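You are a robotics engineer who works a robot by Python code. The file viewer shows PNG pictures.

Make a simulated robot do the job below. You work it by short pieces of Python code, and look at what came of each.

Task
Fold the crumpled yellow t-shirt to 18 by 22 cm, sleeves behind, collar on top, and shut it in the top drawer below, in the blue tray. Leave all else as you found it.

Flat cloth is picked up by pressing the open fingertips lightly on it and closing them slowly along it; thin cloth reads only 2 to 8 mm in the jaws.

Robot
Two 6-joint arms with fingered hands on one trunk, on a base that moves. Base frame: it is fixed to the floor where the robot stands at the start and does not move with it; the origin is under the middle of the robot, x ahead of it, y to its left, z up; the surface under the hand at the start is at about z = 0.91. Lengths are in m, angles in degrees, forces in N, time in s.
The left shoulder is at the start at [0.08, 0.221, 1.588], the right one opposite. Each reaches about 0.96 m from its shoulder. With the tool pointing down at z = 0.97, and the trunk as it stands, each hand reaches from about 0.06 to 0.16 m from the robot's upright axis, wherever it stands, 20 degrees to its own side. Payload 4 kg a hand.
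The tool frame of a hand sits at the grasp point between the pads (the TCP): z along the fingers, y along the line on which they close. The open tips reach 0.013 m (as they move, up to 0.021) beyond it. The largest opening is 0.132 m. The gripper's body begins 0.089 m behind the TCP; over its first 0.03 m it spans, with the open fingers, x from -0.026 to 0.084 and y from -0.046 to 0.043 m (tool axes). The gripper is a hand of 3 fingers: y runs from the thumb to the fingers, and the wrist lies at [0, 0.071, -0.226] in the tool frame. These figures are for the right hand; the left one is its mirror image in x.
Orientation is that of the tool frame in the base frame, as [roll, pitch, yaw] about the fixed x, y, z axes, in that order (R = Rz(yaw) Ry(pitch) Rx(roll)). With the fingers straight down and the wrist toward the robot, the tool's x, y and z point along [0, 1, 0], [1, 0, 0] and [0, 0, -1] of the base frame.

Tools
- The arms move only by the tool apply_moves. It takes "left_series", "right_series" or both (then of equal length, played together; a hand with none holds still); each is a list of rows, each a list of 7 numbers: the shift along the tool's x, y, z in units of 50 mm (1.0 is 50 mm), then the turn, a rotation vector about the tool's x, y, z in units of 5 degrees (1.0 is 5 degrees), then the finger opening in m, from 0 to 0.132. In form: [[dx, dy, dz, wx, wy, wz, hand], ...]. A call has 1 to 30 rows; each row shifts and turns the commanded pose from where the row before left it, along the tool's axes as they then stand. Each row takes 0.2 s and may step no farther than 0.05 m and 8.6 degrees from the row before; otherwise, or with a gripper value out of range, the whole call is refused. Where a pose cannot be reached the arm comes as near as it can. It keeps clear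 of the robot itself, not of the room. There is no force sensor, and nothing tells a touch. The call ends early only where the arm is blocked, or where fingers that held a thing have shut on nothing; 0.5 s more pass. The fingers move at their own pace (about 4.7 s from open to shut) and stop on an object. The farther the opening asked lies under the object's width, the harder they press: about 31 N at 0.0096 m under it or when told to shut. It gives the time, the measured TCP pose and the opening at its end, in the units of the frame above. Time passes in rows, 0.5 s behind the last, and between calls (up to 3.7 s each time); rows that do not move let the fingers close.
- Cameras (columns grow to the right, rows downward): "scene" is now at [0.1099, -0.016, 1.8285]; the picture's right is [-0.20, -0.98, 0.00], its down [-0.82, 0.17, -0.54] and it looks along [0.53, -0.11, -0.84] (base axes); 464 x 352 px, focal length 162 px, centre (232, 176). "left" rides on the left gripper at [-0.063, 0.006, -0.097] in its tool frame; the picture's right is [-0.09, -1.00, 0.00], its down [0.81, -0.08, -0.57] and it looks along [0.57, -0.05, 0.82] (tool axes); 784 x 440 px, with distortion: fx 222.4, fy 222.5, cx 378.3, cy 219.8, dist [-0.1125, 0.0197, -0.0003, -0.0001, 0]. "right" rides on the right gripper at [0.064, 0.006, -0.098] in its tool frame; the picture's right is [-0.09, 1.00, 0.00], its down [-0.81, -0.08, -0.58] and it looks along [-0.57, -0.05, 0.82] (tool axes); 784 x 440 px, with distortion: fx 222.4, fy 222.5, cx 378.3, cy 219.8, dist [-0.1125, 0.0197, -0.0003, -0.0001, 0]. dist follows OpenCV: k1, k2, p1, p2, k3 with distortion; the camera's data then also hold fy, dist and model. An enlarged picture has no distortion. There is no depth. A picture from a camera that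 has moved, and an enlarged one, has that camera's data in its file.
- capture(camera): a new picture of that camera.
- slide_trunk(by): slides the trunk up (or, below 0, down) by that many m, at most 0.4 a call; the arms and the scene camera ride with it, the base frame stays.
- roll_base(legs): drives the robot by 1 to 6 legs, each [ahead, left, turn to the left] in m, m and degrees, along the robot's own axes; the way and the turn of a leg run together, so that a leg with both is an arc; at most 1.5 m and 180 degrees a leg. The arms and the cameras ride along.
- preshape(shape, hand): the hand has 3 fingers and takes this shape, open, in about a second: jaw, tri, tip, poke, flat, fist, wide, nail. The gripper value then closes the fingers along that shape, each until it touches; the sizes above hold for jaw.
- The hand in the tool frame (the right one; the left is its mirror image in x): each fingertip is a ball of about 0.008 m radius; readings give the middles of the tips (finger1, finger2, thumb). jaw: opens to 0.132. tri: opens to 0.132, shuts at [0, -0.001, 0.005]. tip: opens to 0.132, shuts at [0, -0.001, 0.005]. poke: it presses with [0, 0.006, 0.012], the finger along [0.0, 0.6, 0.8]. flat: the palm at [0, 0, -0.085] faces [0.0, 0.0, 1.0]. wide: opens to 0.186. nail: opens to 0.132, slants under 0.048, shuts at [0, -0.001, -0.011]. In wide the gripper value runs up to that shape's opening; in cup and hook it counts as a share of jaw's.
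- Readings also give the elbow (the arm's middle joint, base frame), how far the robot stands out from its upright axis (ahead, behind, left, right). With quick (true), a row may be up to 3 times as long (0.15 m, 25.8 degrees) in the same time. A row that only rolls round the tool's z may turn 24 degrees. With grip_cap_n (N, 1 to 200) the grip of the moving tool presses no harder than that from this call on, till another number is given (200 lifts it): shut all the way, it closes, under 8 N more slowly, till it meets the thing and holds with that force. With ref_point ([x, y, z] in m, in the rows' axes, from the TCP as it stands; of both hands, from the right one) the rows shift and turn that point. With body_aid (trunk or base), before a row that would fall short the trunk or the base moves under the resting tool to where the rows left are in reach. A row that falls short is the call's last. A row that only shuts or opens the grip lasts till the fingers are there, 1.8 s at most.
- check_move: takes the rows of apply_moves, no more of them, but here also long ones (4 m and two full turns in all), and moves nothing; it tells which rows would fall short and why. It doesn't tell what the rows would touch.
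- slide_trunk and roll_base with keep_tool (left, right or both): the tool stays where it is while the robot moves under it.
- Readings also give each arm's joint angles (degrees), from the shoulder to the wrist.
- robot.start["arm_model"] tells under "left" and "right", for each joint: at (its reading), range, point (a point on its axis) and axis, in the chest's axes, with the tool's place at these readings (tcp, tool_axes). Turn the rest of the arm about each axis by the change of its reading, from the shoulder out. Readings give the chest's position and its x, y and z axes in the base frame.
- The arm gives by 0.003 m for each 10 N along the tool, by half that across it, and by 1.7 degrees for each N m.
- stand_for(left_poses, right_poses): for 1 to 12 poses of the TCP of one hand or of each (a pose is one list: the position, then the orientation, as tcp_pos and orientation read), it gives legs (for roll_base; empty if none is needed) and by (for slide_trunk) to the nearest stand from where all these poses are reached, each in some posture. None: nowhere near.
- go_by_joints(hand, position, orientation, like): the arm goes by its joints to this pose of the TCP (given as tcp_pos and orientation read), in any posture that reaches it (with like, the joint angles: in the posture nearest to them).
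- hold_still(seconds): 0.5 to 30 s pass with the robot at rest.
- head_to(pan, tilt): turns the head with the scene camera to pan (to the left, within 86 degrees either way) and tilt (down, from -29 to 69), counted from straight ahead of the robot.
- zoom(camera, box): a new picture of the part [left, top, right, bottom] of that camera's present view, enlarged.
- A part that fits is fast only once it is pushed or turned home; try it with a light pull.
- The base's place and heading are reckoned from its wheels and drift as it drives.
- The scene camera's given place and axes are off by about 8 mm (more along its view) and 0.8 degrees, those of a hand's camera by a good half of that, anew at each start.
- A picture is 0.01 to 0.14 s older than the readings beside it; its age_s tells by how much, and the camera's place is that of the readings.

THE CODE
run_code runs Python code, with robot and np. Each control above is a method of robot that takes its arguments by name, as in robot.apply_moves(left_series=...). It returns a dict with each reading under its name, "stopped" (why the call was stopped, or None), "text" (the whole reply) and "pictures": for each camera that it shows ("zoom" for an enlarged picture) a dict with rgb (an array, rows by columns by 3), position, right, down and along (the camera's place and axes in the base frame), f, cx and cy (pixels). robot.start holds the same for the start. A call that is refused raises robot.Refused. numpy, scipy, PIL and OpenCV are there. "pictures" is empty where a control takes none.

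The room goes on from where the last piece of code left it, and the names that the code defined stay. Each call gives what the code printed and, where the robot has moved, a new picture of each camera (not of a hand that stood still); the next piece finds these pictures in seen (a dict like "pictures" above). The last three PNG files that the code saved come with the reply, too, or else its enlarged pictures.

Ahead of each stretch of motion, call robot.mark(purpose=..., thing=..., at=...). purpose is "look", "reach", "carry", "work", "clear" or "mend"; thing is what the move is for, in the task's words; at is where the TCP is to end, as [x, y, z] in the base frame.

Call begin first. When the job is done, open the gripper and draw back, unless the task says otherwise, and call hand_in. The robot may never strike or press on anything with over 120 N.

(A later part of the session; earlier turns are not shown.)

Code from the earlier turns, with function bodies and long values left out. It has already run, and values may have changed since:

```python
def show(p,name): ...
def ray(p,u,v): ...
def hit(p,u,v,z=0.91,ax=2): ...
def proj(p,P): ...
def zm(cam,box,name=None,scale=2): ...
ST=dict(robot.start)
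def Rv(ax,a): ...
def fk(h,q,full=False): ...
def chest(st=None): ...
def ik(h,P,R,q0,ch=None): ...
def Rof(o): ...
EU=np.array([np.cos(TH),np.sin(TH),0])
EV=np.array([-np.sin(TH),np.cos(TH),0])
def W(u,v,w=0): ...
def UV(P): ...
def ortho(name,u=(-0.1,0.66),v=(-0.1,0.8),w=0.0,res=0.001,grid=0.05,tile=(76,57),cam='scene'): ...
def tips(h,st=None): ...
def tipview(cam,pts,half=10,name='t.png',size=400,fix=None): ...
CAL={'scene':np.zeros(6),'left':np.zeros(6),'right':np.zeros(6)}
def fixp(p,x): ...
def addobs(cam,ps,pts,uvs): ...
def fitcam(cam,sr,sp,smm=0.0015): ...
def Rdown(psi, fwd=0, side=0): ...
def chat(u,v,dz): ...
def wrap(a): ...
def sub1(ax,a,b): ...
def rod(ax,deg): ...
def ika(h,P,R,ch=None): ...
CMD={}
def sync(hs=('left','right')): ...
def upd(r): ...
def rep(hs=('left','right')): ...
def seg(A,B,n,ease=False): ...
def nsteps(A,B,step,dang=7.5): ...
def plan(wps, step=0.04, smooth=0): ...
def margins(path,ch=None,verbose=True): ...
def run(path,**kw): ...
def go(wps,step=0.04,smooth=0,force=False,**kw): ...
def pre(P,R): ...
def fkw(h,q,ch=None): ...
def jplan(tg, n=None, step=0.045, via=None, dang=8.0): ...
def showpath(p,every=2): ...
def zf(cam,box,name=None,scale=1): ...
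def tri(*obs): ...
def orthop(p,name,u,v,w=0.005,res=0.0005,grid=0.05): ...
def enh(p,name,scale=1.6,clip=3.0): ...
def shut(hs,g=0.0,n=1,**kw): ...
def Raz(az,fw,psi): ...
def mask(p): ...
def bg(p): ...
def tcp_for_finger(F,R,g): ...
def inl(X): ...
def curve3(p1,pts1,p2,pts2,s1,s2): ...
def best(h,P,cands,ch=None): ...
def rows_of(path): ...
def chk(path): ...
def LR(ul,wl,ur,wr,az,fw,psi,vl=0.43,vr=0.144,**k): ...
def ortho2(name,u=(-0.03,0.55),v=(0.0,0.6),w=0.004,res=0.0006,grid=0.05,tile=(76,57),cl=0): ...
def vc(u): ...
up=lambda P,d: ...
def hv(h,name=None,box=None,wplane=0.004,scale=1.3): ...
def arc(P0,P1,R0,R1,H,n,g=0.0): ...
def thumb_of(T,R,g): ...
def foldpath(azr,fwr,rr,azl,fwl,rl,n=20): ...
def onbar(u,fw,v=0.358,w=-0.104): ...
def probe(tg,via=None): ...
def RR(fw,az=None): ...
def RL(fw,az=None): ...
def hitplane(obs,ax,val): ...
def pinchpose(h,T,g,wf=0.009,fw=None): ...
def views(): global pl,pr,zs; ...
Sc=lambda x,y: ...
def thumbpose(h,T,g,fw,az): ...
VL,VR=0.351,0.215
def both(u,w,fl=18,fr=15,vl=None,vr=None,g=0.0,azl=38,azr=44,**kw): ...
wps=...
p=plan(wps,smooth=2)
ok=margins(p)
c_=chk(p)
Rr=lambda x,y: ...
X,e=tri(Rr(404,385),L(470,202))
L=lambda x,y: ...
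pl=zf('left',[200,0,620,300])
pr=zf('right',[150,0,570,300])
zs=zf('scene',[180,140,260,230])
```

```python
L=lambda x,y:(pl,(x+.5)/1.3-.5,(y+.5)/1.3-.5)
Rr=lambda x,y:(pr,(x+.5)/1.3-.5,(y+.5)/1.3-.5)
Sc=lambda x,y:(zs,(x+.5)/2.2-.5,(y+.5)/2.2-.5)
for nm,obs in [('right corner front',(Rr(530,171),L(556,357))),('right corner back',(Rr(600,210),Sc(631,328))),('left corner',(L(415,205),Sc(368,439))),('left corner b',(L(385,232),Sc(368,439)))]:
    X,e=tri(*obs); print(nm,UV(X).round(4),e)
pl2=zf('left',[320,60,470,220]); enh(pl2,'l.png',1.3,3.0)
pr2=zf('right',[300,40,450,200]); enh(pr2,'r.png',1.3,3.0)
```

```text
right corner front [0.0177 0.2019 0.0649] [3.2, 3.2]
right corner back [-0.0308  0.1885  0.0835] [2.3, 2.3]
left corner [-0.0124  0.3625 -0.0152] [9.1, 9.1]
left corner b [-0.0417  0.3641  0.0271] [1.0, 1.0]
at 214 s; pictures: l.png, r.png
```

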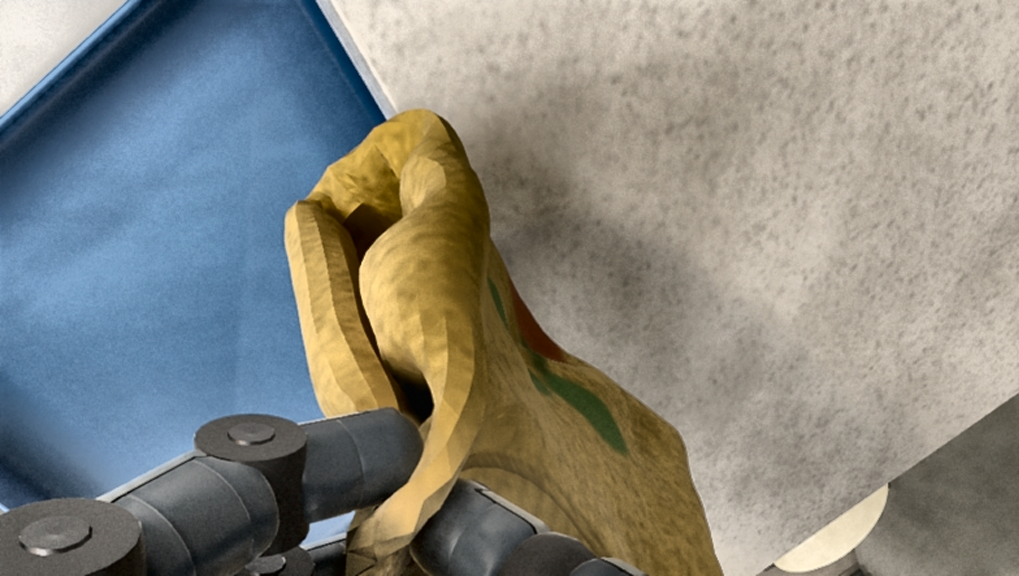

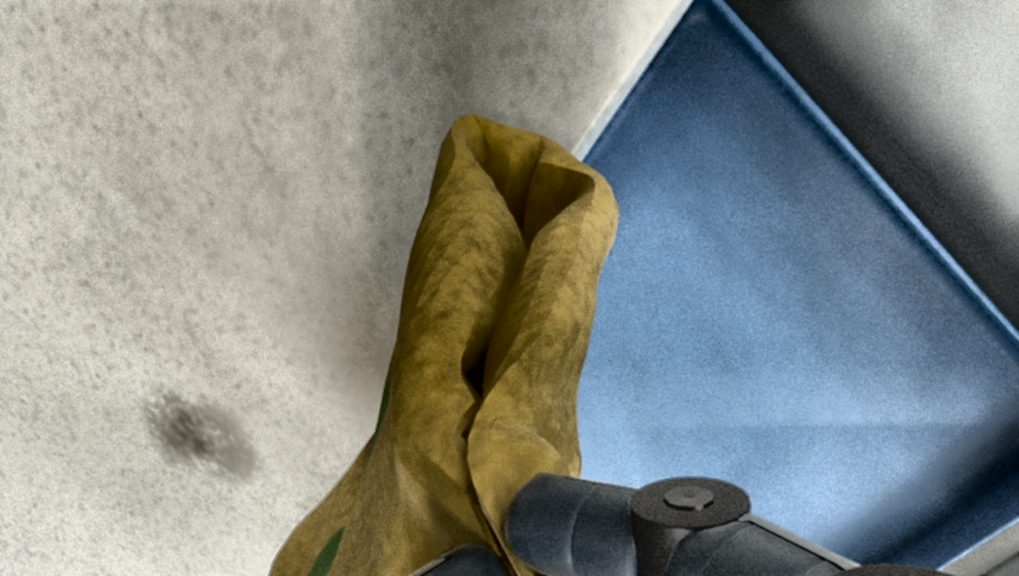

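```python
def both2(u,w,du=0.006,**kw):
    d=both(u,w,**kw); d['left']=(d['left'][0]+EU*(du+0.002),)+d['left'][1:]; d['right']=(d['right'][0]-EU*(du+0.002),)+d['right'][1:]; return d
wps=[both2(-0.094,0.205,step=0.011),both2(-0.098,0.15,step=0.014),both2(-0.094,0.10,step=0.017),both2(-0.088,0.05,step=0.017)]
p=plan(wps,smooth=1); ok=margins(p); c_=chk(p); print(c_[0],len(p['left']))
if ok and c_[0]:
    robot.mark(purpose='carry',thing='folded yellow t-shirt',at=list(map(float,W(-0.205,0.351,-0.125))))
    run(p); rep()
    pl=zf('left',[200,0,620,300]); enh(pl,'l.png',1.3,2.0)
    pr=zf('right',[150,0,570,300]); enh(pr,'r.png',1.3,2.0)
    zs=zf('scene',[180,160,260,240]); enh(zs,'zs.png',2.2,2.0)
```

```text
left 14 margins 9 9 9 9 10 11 12 13 14 15 17 18 20 21 | max dq 3 end q [-14.  -8.   0. 113.  25. -52. 151.]
right 14 margins 16 16 15 15 15 16 18 19 21 23 25 27 29 31 | max dq 3 end q [-10.  -8.   0. 114.  32. -61. 141.]
True 14
t 217.5 stopped None
left uvw [-0.0834  0.352   0.0497] err [-1.2387  1.1515 -0.3   ] ang 0.2 open 0.0099 q [-14.2, -9.1, 0.0, 114.1, 25.5, -52.1, 150.4]
   tips [[-0.0121, 0.0095, 0.0033], [0.0126, 0.0083, 0.0035], [-0.0007, -0.0059, -0.0006]] w [0.0436 0.0438 0.0521]
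right uvw [-0.0934  0.215   0.0494] err [ 0.6114 -0.0479 -0.6   ] ang 0.4 open 0.0107 q [-10.0, -8.6, 0.0, 114.8, 31.7, -60.3, 141.5]
   tips [[0.0124, 0.004, 0.0022], [-0.0114, 0.0042, 0.0033], [-0.0001, -0.0109, 0.0013]] w [0.0463 0.045  0.051 ]
at 218 s; pictures: scene, right, left, l.png, r.png, zs.png
```

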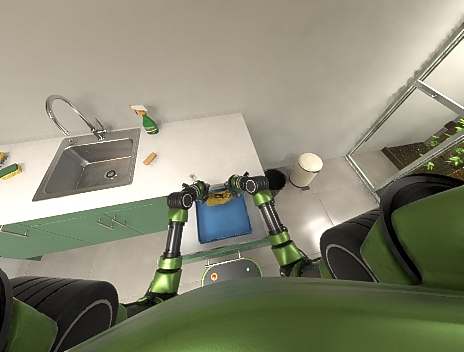

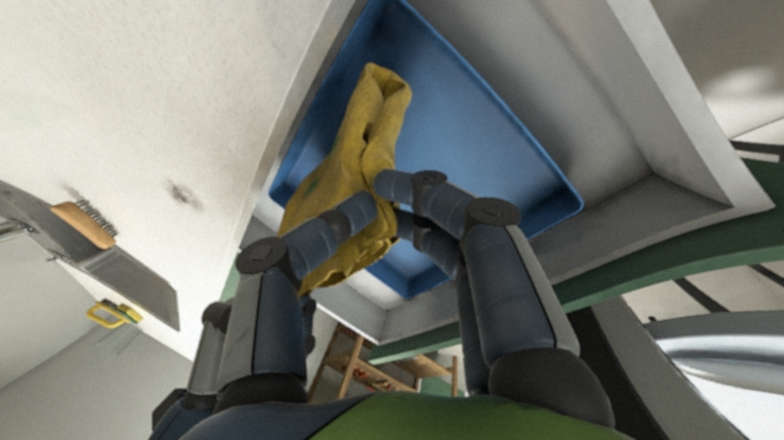

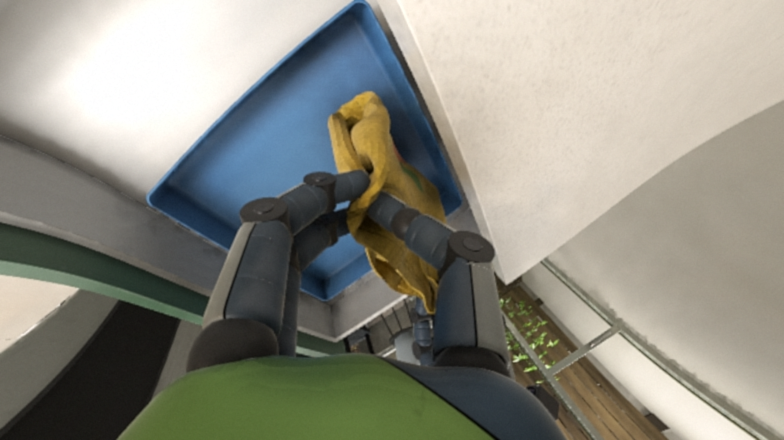

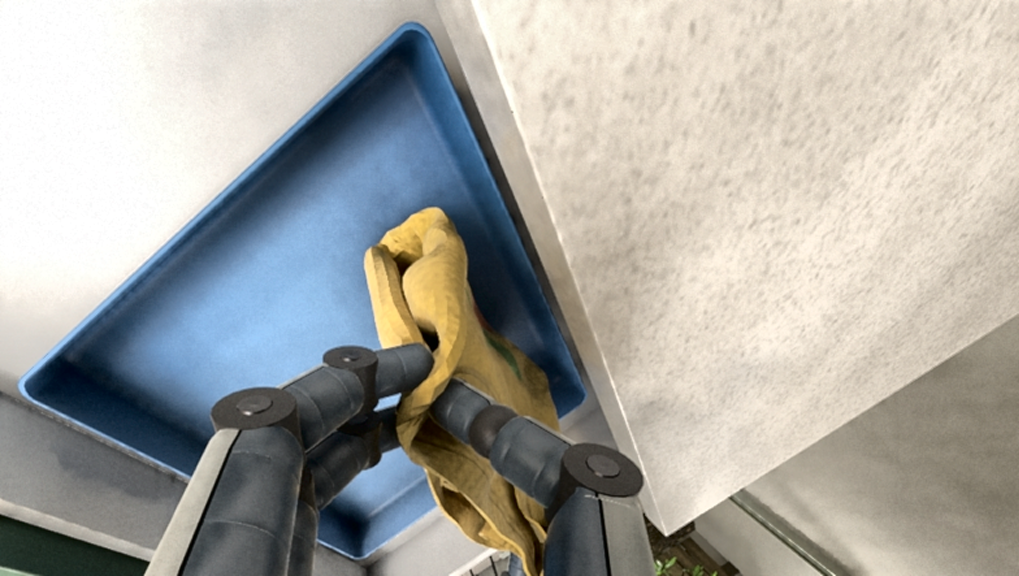

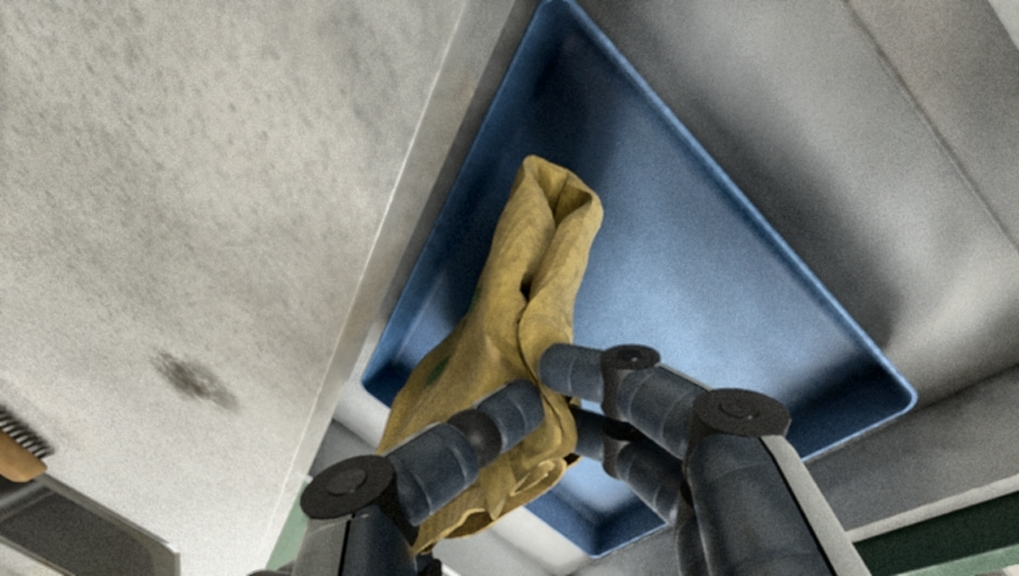

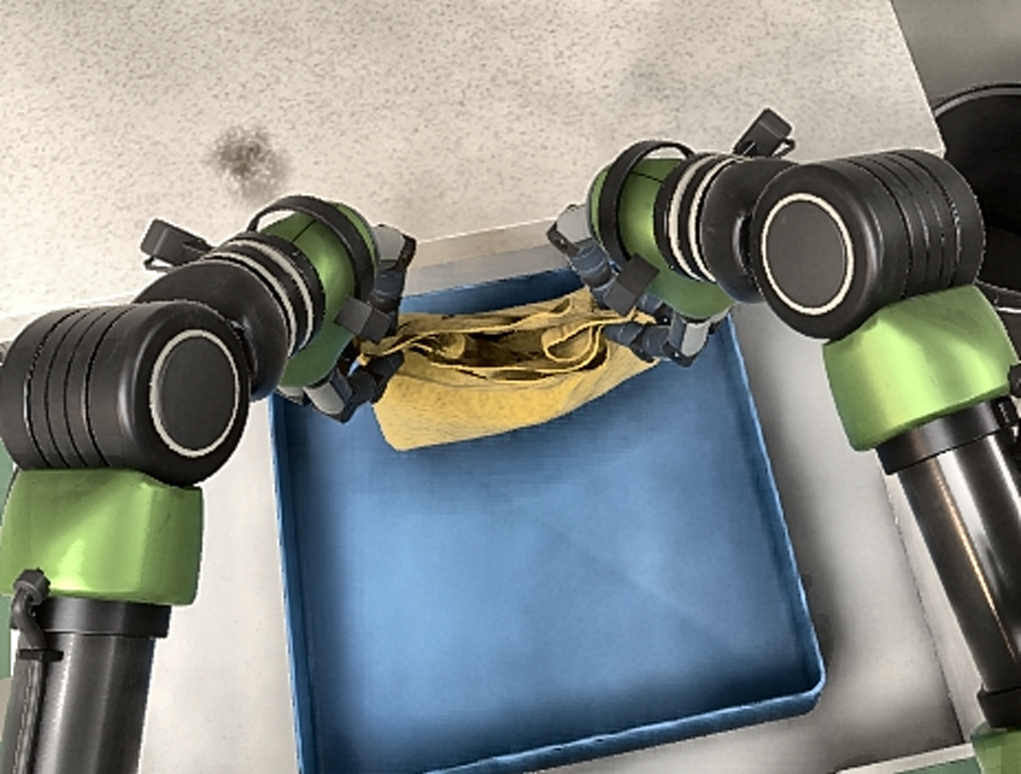

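```python
pfull=fixp(robot.capture(camera='right')['pictures']['right'],CAL['right'])
Rt=Rof(ST['right_orientation']); Pt=np.array(ST['right_tcp_pos'])
def tool_hit(px,py,x):
    o,d=ray(pfull,px,py); o=Rt.T@(o-Pt); d=Rt.T@d; t=(x-o[0])/d[0]; return o+t*d
for nm,q,x in [('PIP centre',(492,210),0.023),('PIP edge',(519,214),0.023),('DIP centre',(430,176),0.021),('DIP edge',(447,178),0.021),('base',(580,350),0.02),('thumb PIP',(262,254),0.011),('thumb edge',(236,262),0.011)]:
    print(nm,tool_hit(*q,x).round(4))
L=lambda x,y:(pl,(x+.5)/1.3-.5,(y+.5)/1.3-.5)
Rr=lambda x,y:(pr,(x+.5)/1.3-.5,(y+.5)/1.3-.5)
Sc=lambda x,y:(zs,(x+.5)/2.2-.5,(y+.5)/2.2-.5)
for nm,obs in [('near right rim',(Rr(914,402),L(361,557),Sc(818,692))),('near left rim',(Rr(595,555),L(20,388))),('far left rim',(Rr(362,382),L(414,22))),('near left floor',(Rr(601,520),L(70,366))),('left fold corner',(L(382,240),Sc(399,449))),('right fold front',(Rr(530,156),L(543,372)))]:
    X,e=tri(*obs); print(nm,UV(X).round(4),e)
```

```text
PIP centre [ 0.023   0.0367 -0.0449]
PIP edge [ 0.023   0.044  -0.0481]
DIP centre [ 0.021   0.0232 -0.0124]
DIP edge [ 0.021   0.0298 -0.0157]
base [ 0.02    0.0373 -0.087 ]
thumb PIP [ 0.011  -0.0436 -0.0448]
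thumb edge [ 0.011  -0.0525 -0.0484]
near right rim [-0.2787  0.1401 -0.0947] [3.2, 1.8, 3.2]
near left rim [-0.2849  0.4325 -0.0994] [0.3, 0.3]
far left rim [ 0.0134  0.4358 -0.1004] [2.2, 2.2]
near left floor [-0.2806  0.4245 -0.1394] [2.5, 2.5]
left fold corner [-0.0618  0.3611 -0.1452] [2.2, 2.2]
right fold front [-0.0104  0.1953 -0.104 ] [0.6, 0.6]
at 218 s; pictures: none, as the robot has not moved
```

```python
pth=plan([{'left':(W(-0.058,0.351,0.057),None,0.0),'right':(W(-0.083,0.215,0.043),None,0.0),'step':0.009}])
n=17
for h,c_,s_,e_,v_ in [('left',(-0.03,-0.135),(-0.058,0.057),(-0.195,-0.119),0.351),('right',(-0.02,-0.128),(-0.083,0.043),(-0.192,-0.119),0.215)]:
    c_=np.array(c_); a0=np.array(s_)-c_; a1=np.array(e_)-c_
    t0,t1=np.arctan2(-a0[0],a0[1]),np.arctan2(-a1[0],a1[1]); r0,r1=np.linalg.norm(a0),np.linalg.norm(a1)
    for i in range(1,n+1):
        s=i/n; s=0.6*s+0.4*(1-np.cos(np.pi*s))/2
        th=t0+(t1-t0)*s; r=(r0+(r1-r0)*s)*(1-0.13*np.sin(np.pi*s**0.8))
        pth[h].append((W(c_[0]-r*np.sin(th),v_,c_[1]+r*np.cos(th)),CMD[h][1],0.0))
print([UV(x[0])[[0,2]].round(3).tolist() for x in pth['left']])
ok=margins(pth); c_=chk(pth); print(c_[0],len(pth['left']))
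if ok and c_[0]:
    robot.mark(purpose='carry',thing='folded yellow t-shirt',at=list(map(float,pth['left'][-1][0])))
    run(pth); rep()
    pl=zf('left',[200,0,620,300]); enh(pl,'l.png',1.3,2.0)
    pr=zf('right',[150,0,570,300]); enh(pr,'r.png',1.3,2.0)
    zs=zf('scene',[185,180,265,250]); enh(zs,'zs.png',2.4,2.0)
```

```text
[[-0.074, 0.052], [-0.066, 0.055], [-0.058, 0.057], [-0.066, 0.049], [-0.076, 0.04], [-0.086, 0.031], [-0.097, 0.022], [-0.107, 0.012], [-0.118, 0.001], [-0.128, -0.01], [-0.139, -0.021], [-0.149, -0.032], [-0.158, -0.044], [-0.167, -0.056], [-0.174, -0.068], [-0.181, -0.079], [-0.186, -0.091], [-0.19, -0.101], [-0.193, -0.111], [-0.195, -0.119]]
left 20 margins 21 22 22 22 22 23 23 24 24 25 26 26 27 28 29 31 32 34 36 38 | max dq 2 end q [-22. -22.   0.  95.  39. -21. 134.]
right 20 margins 31 32 32 33 33 34 35 36 37 38 39 41 42 43 44 45 46 46 46 46 | max dq 2 end q [-14. -20.   0.  96.  48. -34. 119.]
True 20
t 222.3 stopped None
left uvw [-0.1974  0.3526 -0.117 ] err [-2.2577  1.8398  2.    ] ang 0.3 open 0.0098 q [-21.8, -22.4, 0.0, 96.3, 40.2, -21.4, 132.9]
   tips [[-0.0121, 0.0095, 0.0033], [0.0126, 0.0083, 0.0035], [-0.0007, -0.0059, -0.0006]] w [-0.1231 -0.123  -0.1146]
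right uvw [-0.1923  0.2142 -0.1186] err [-0.4254 -0.7917  0.4   ] ang 0.4 open 0.0107 q [-14.0, -20.7, 0.0, 96.2, 47.3, -33.6, 119.3]
   tips [[0.0124, 0.004, 0.0022], [-0.0114, 0.0042, 0.0033], [-0.0001, -0.0114, 0.0]] w [-0.1217 -0.123  -0.1157]
at 223 s; pictures: scene, right, left, l.png, r.png, zs.png
```

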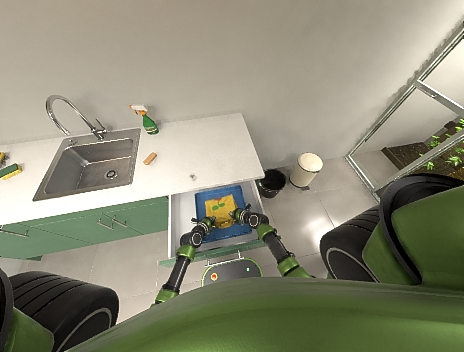

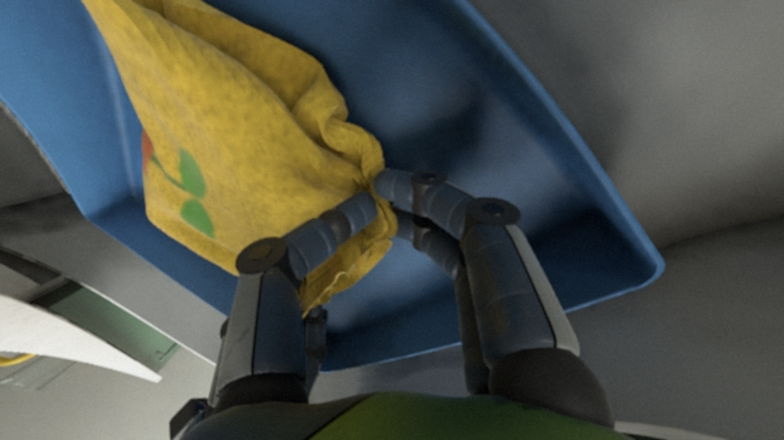

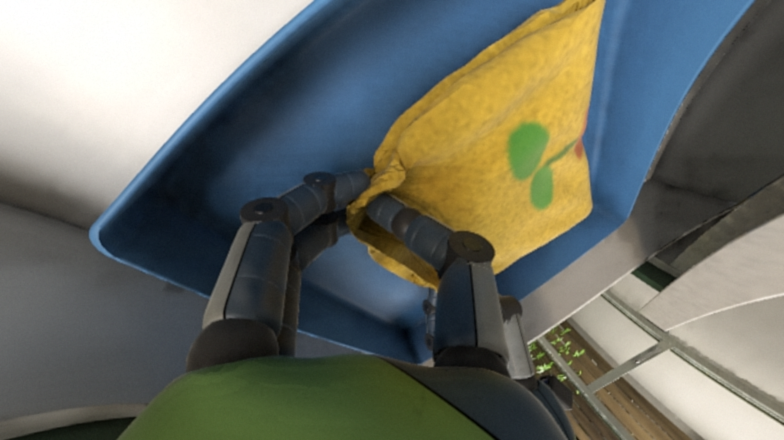

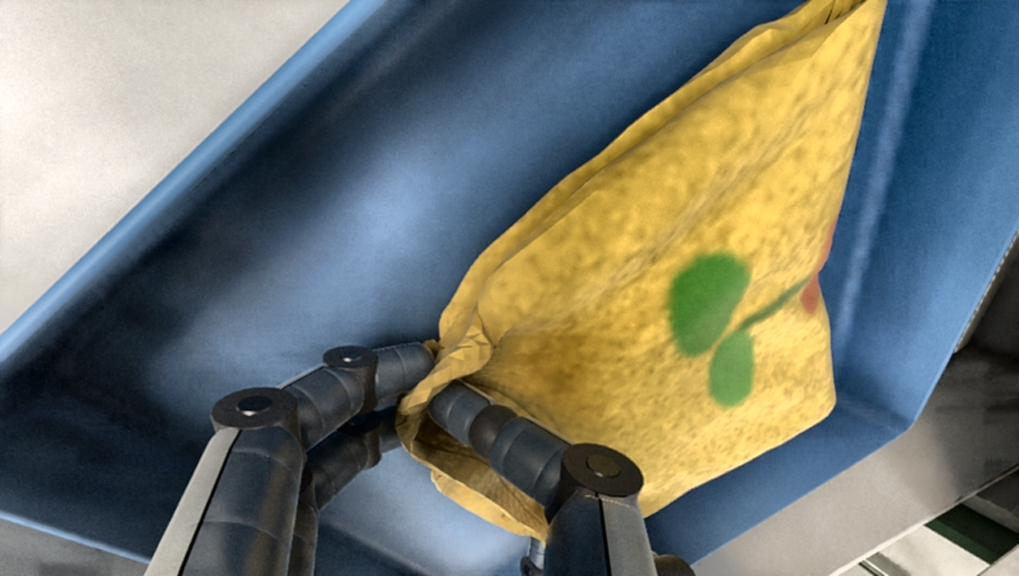

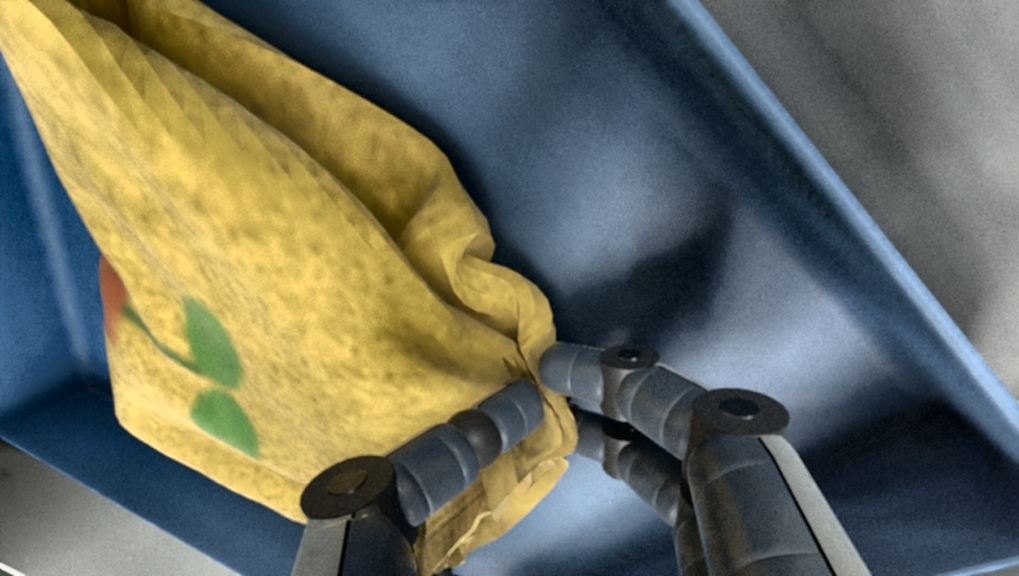

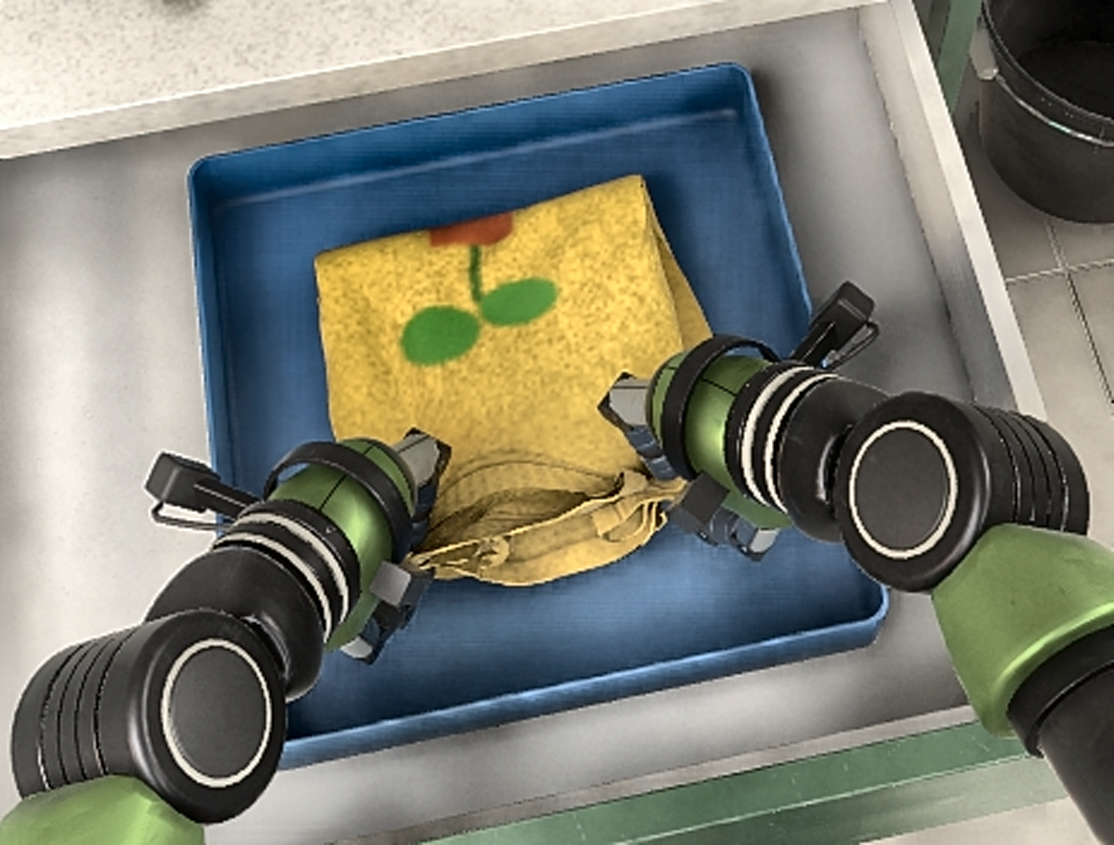

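```python
L=lambda x,y:(pl,(x+.5)/1.3-.5,(y+.5)/1.3-.5)
Rr=lambda x,y:(pr,(x+.5)/1.3-.5,(y+.5)/1.3-.5)
Sc=lambda x,y:(zs,(x+.5)/2.4-.5,(y+.5)/2.4-.5)
for nm,obs in [('left fold corner',(Sc(316,259),Rr(117,415))),('right fold corner',(Sc(640,177),L(833,403)))]:
    X,e=tri(*obs); print(nm,UV(X).round(4),e)
for q in [(520,585),(600,565),(660,530)]: print('hem',UV(hit(*Sc(*q),0.91-0.138)).round(3))
print('right side',[UV(hit(*Rr(*q),0.91-0.134))[:2].round(3) for q in [(210,5),(330,72),(445,155),(492,245),(550,305)]])
print('left side',[UV(hit(*L(*q),0.91-0.134))[:2].round(3) for q in [(800,8),(680,85),(570,175),(480,260),(440,325)]])
m=ortho2('m.png',u=(-0.30,0.03),v=(0.12,0.45),w=-0.125,res=0.0004,cl=1.5)
pl2=zf('left',[300,120,450,270]); enh(pl2,'l.png',1.4,4.0)
pr2=zf('right',[310,120,460,270]); enh(pr2,'r.png',1.4,4.0)
```

```text
left fold corner [-0.0442  0.3768 -0.1075] [0.6, 0.6]
right fold corner [-0.0345  0.2047 -0.1038] [0.8, 0.8]
hem [-0.219  0.302 -0.138]
hem [-0.217  0.262 -0.138]
hem [-0.206  0.23  -0.138]
right side [array([-0.056,  0.198]), array([-0.089,  0.189]), array([-0.124,  0.184]), array([-0.147,  0.194]), array([-0.172,  0.196])]
left side [array([-0.041,  0.377]), array([-0.081,  0.381]), array([-0.121,  0.38 ]), array([-0.158,  0.377]), array([-0.182,  0.367])]
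at 228 s; pictures: m.png, l.png, r.png
```

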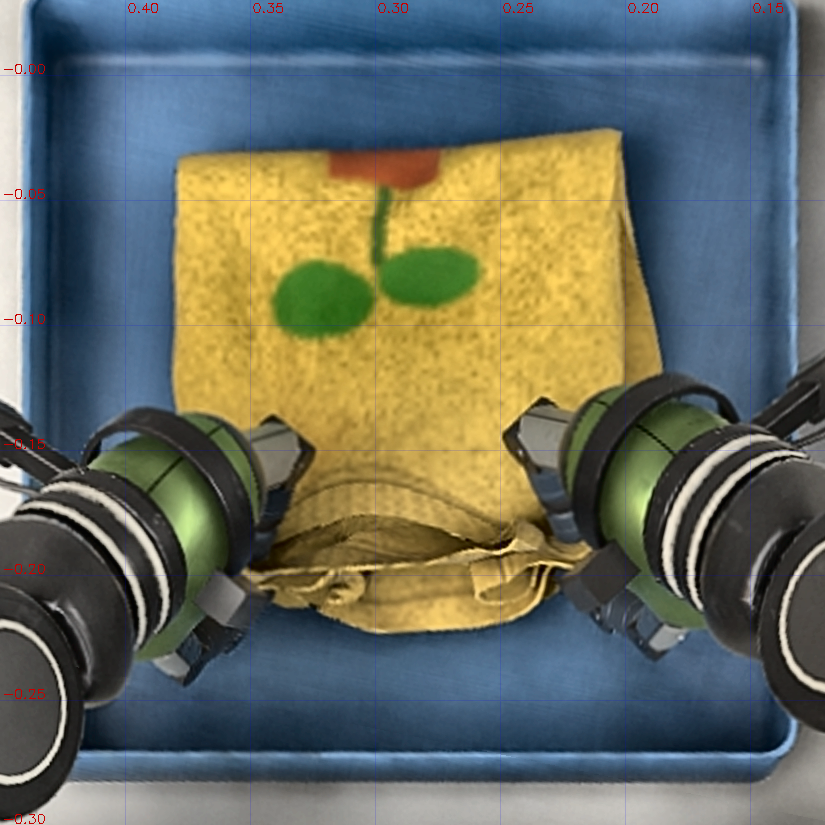

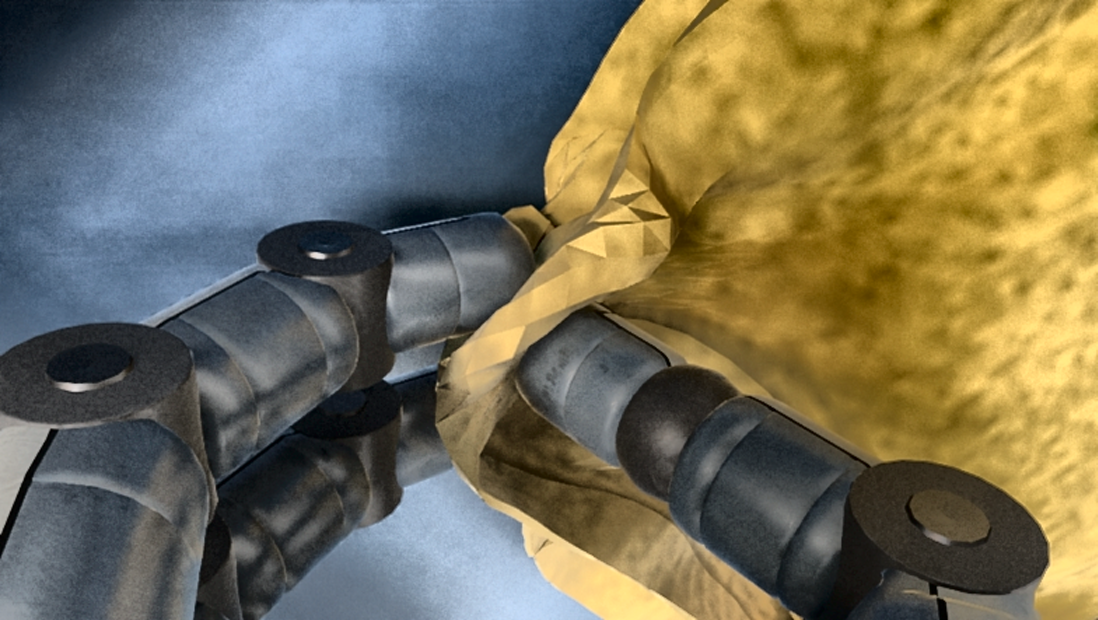

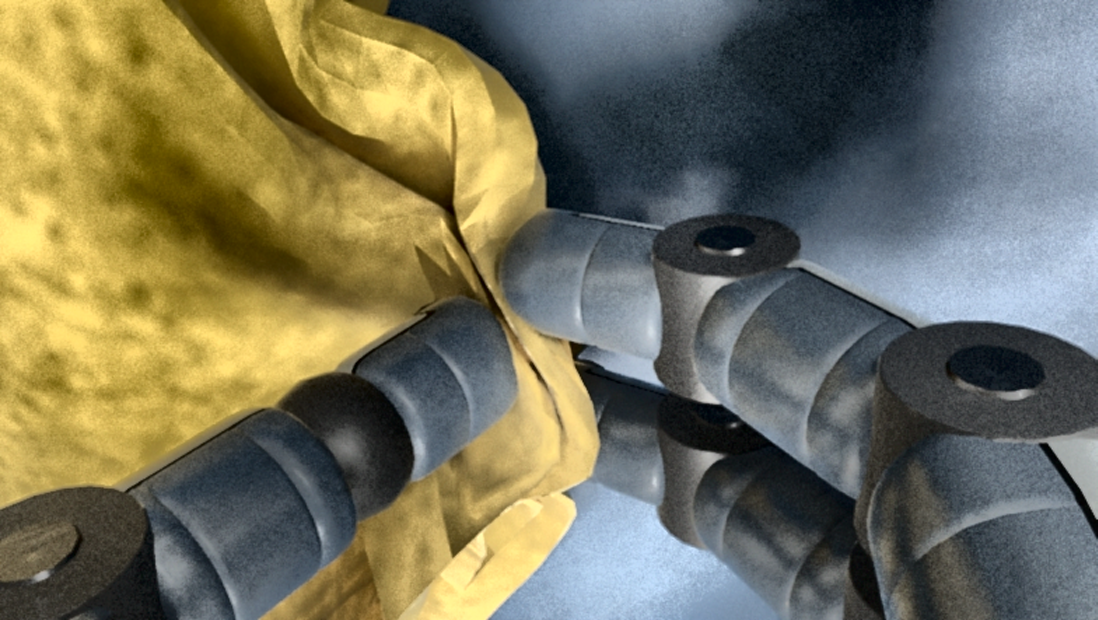

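```python
TLc=UV(tips('left')[2]); TRc=UV(tips('right')[2]); print(TLc,TRc)
pth={'left':[],'right':[]}
TLn=W(TLc[0]+0.002,TLc[1]-0.001,-0.1245); TRn=W(TRc[0],TRc[1],-0.1235)
def tp(h,T,g,fw,az):
    R=RL(fw,az) if h=='left' else RR(fw,az)
    ty=-(g/2+0.0095) if g>0.011 else (-0.006 if h=='left' else -0.011)
    return (np.array(T)-R@np.array([0,ty,0.003 if g>0.011 else 0.0]),R,g)
for k in (0.5,1.0):
    pth['left'].append(tp('left',up(TLn,0.008*(1-k)),0.0,18,38)); pth['right'].append(tp('right',up(TRn,0.007*(1-k)),0.0,15,44))
for s in np.linspace(0,1,7):
    g=0.014+(0.044-0.014)*s
    pth['left'].append(tp('left',TLn,g,17-11*s,38+6*s)); pth['right'].append(tp('right',TRn,g,15-8*s,44+4*s))
def clear(P,R,g):
    pts=[(x,y,z) for x in(-0.023,0.023) for y,z in [(g/2+0.016,0.003),(g/2+0.026,-0.014),(0.044+g*0.35,-0.047),(0.05,-0.087)]]
    A=np.array([UV(P+R@np.array(t)) for t in pts]); B=A[A[:,2]<-0.085]
    return B[:,0].min().round(3),B[:,1].min().round(3),B[:,1].max().round(3)
for h in pth: print(h,[clear(*x) for x in pth[h]][-3:],[UV(x[0]).round(3) for x in pth[h]][-1])
ok=margins(pth); c_=chk(pth); print(c_[0])
```

```text
[-0.1928  0.3498 -0.1146] [-0.1845  0.2219 -0.1157]
left [(np.float64(-0.273), np.float64(0.371), np.float64(0.426)), (np.float64(-0.274), np.float64(0.376), np.float64(0.429)), (np.float64(-0.265), np.float64(0.38), np.float64(0.421))] [-0.214  0.371 -0.125]
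right [(np.float64(-0.263), np.float64(0.141), np.float64(0.195)), (np.float64(-0.264), np.float64(0.138), np.float64(0.191)), (np.float64(-0.256), np.float64(0.146), np.float64(0.186))] [-0.206  0.198 -0.124]
left 9 margins 40 41 40 38 37 35 34 33 33 | max dq 3 end q [-20. -19.   0.  97.  29. -38. 139.]
right 9 margins 46 46 46 46 46 46 47 47 47 | max dq 2 end q [-13. -19.   0.  96.  38. -44. 124.]
True
at 232 s; pictures: scene
```

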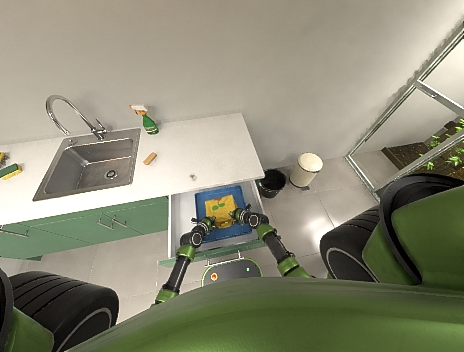

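```python
pth={'left':[],'right':[]}
for k in (0.5,1.0):
    pth['left'].append(tp('left',up(TLn,0.008*(1-k)),0.0,17,38)); pth['right'].append(tp('right',up(TRn,0.007*(1-k)),0.0,14,44))
for s in np.linspace(0,1,6):
    g=0.014+(0.036-0.014)*s
    pth['left'].append(tp('left',TLn,g,15-9*s,38+2*s)); pth['right'].append(tp('right',TRn,g,13-7*s,44-2*s))
for h in pth: print(h,[tuple(map(float,clear(*x))) for x in pth[h]])
robot.mark(purpose='clear',thing='folded yellow t-shirt',at=list(map(float,pth['left'][-1][0])))
run(pth); rep()
for h in('left','right'): print(h,[UV(t).round(4) for t in tips(h)])
pl=zf('left',[270,100,480,280]); enh(pl,'l.png',1.4,3.0)
pr=zf('right',[280,100,490,280]); enh(pr,'r.png',1.4,3.0)
zs=zf('scene',[192,190,252,240]); enh(zs,'zs.png',2.4,2.0)
```

```text
left [(-0.253, 0.343, 0.405), (-0.253, 0.343, 0.405), (-0.265, 0.354, 0.414), (-0.267, 0.357, 0.416), (-0.269, 0.361, 0.418), (-0.27, 0.364, 0.42), (-0.272, 0.367, 0.422), (-0.261, 0.37, 0.413)]
right [(-0.247, 0.16, 0.221), (-0.247, 0.16, 0.221), (-0.254, 0.153, 0.212), (-0.257, 0.152, 0.209), (-0.259, 0.15, 0.206), (-0.261, 0.148, 0.203), (-0.251, 0.159, 0.201), (-0.254, 0.156, 0.198)]
t 233.8 stopped None
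left uvw [-0.2132  0.3677 -0.1203] err [-1.1342  1.2856  4.091 ] ang 0.5 open 0.0461 q [-21.9, -20.5, 0.0, 98.7, 22.6, -35.3, 148.5]
   tips [[-0.0121, 0.0319, 0.004], [0.0118, 0.0316, 0.006], [-0.0002, -0.033, 0.0057]] w [-0.1278 -0.1298 -0.1223]
right uvw [-0.2037  0.2028 -0.1207] err [ 1.2529 -0.6845  2.691 ] ang 0.5 open 0.0461 q [-16.6, -19.6, 0.0, 98.0, 29.1, -38.8, 138.1]
   tips [[0.0119, 0.0316, 0.0049], [-0.0125, 0.0308, 0.0048], [0.0003, -0.0323, 0.0042]] w [-0.1288 -0.1288 -0.1214]
left [array([-0.2293,  0.3972, -0.1278]), array([-0.2443,  0.3786, -0.1298]), array([-0.1875,  0.3463, -0.1223])]
right [array([-0.2188,  0.1733, -0.1288]), array([-0.2345,  0.192 , -0.1288]), array([-0.1792,  0.2243, -0.1214])]
at 235 s; pictures: scene, right, left, l.png, r.png, zs.png
```

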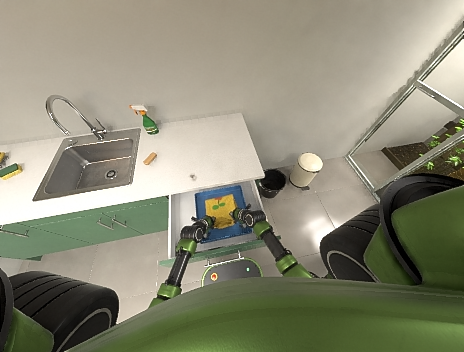

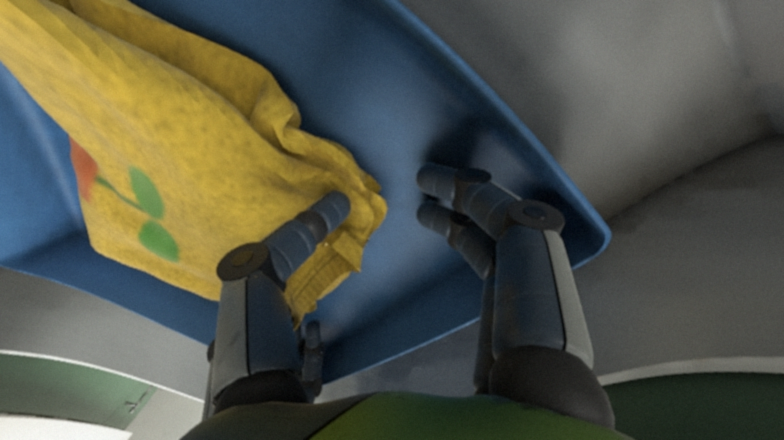

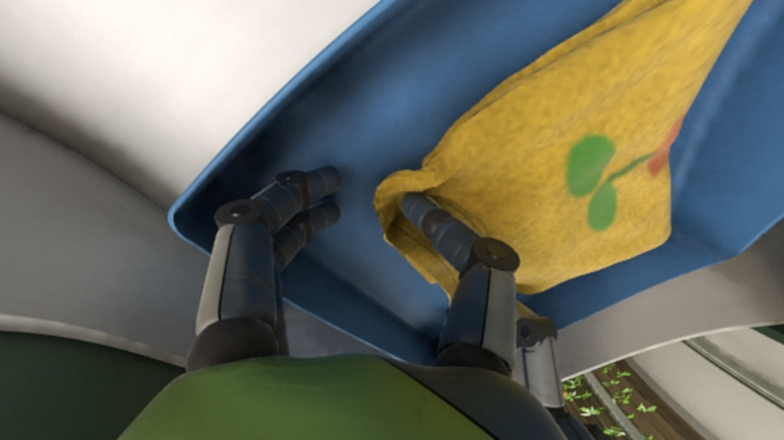

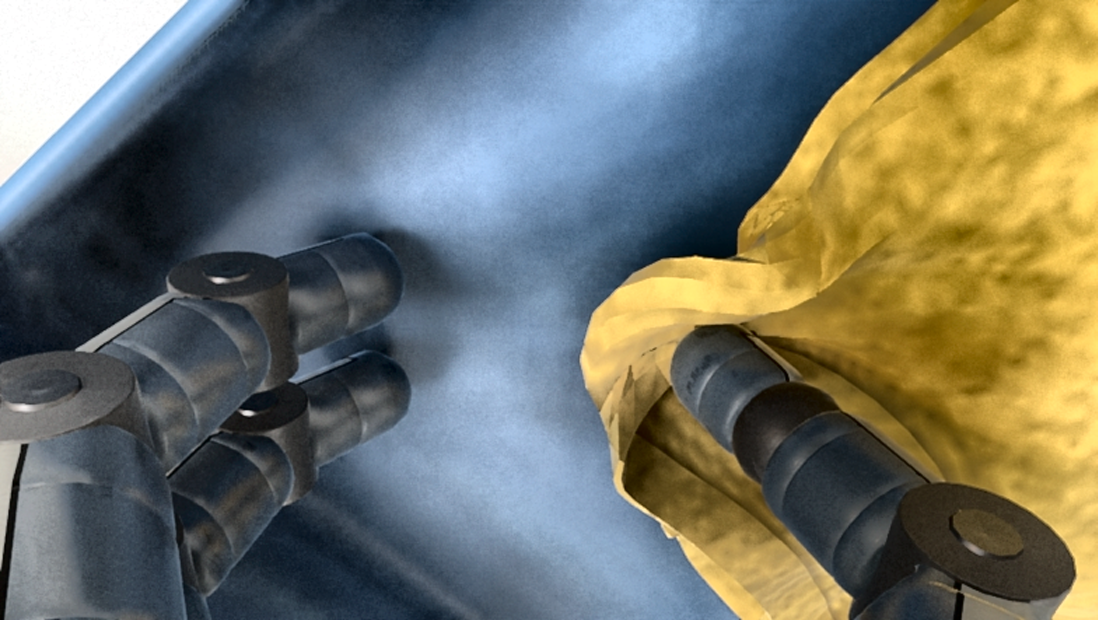

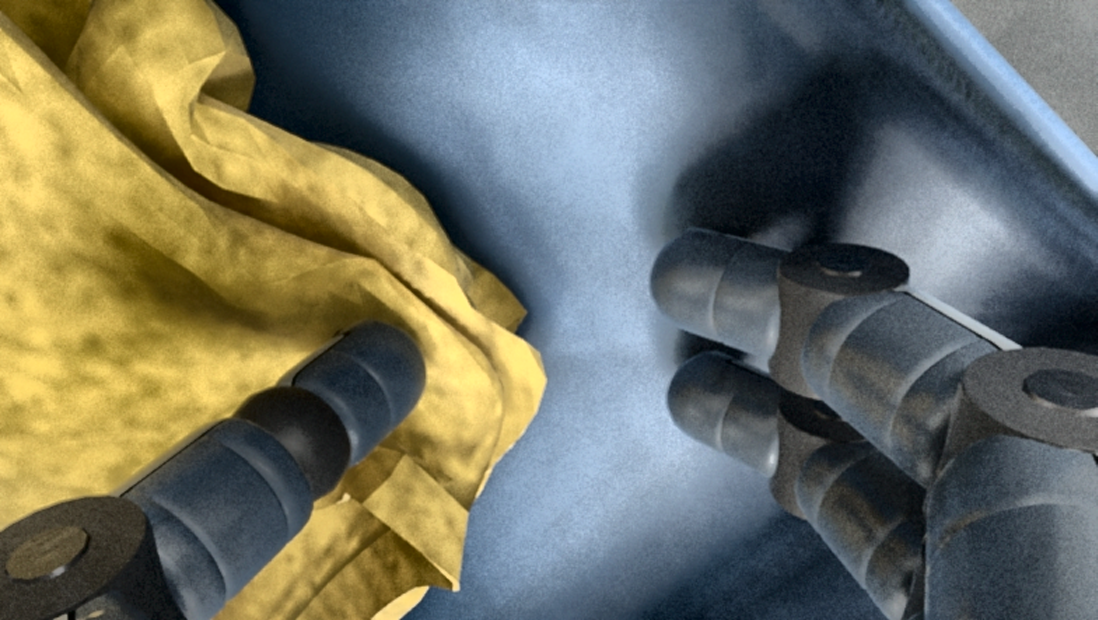

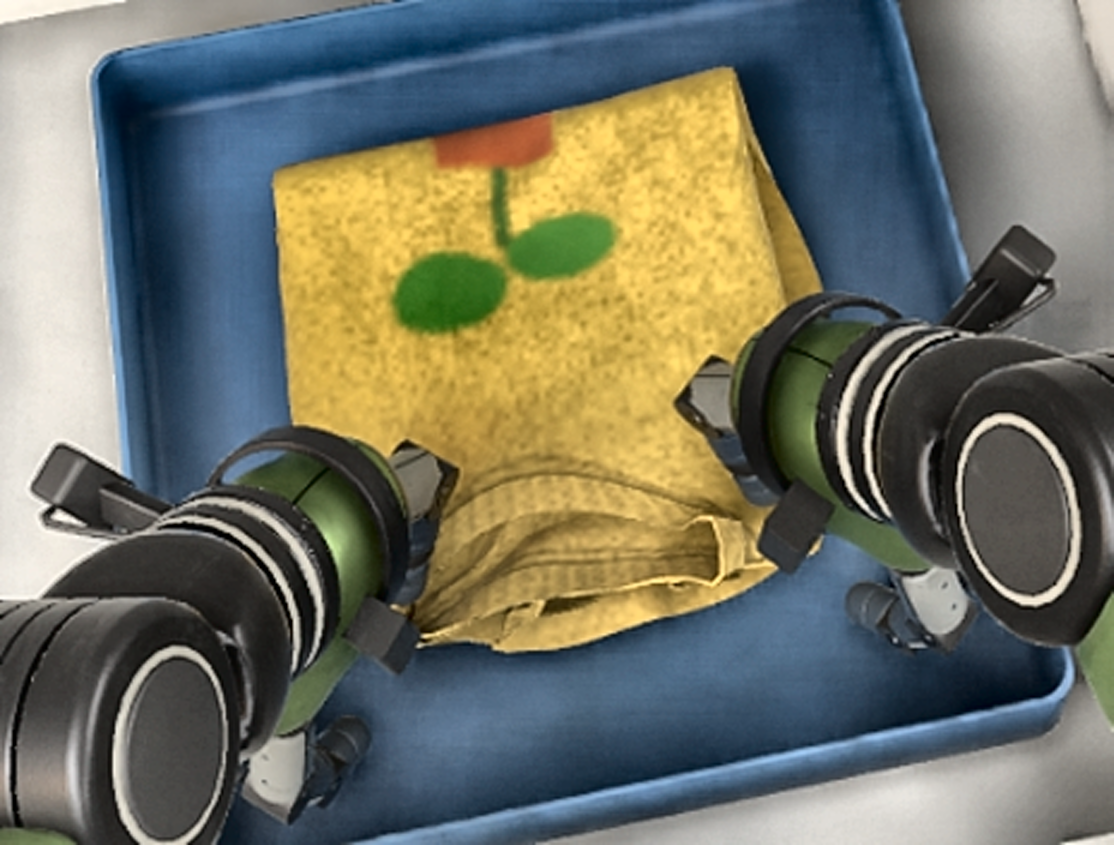

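```python
PL,PR=CMD['left'][0],CMD['right'][0]
wps=[{'left':(up(PL,0.035)+0.004*EU-0.003*EV,None,0.036),'right':(up(PR,0.035)+0.004*EU+0.003*EV,None,0.036),'step':0.012},
     {'left':(W(-0.205,0.405,-0.045),RL(12,45),0.036),'right':(W(-0.20,0.165,-0.045),RR(12,47),0.036),'step':0.025}]
robot.mark(purpose='clear',thing='folded yellow t-shirt',at=list(map(float,W(-0.205,0.405,-0.045))))
go(wps)
zs=zf('scene',[195,192,250,240]); enh(zs,'zs.png',2.4,2.0)
pl=zf('left',[330,30,620,290]); enh(pl,'l.png',1.5,3.0)
pr=zf('right',[140,30,430,290]); enh(pr,'r.png',1.5,3.0)
```

```text
left 6 margins 22 21 19 28 37 35 | max dq 9 end q [ -7. -24.   0. 112.  39. -50. 127.]
right 6 margins 33 32 30 38 38 36 | max dq 8 end q [ -2. -23.   0. 111.  43. -55. 120.]
t 237.3 stopped None
left uvw [-0.2072  0.4067 -0.0456] err [-2.057   1.8903 -0.6   ] ang 0.4 open 0.0365 q [-6.9, -25.5, 0.0, 113.0, 39.8, -49.7, 125.9]
   tips [[-0.0121, 0.0264, 0.0047], [0.0117, 0.0267, 0.005], [0.0008, -0.027, 0.0043]] w [-0.0557 -0.0561 -0.0441]
right uvw [-0.1999  0.1647 -0.0448] err [ 0.0572 -0.3018  0.2   ] ang 0.2 open 0.0362 q [-1.9, -24.0, 0.0, 112.3, 42.9, -54.9, 119.9]
   tips [[0.0118, 0.0261, 0.0049], [-0.0113, 0.0261, 0.0054], [-0.0002, -0.0274, 0.0043]] w [-0.0549 -0.0555 -0.0434]
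at 237 s; pictures: scene, right, left, zs.png, l.png, r.png
```

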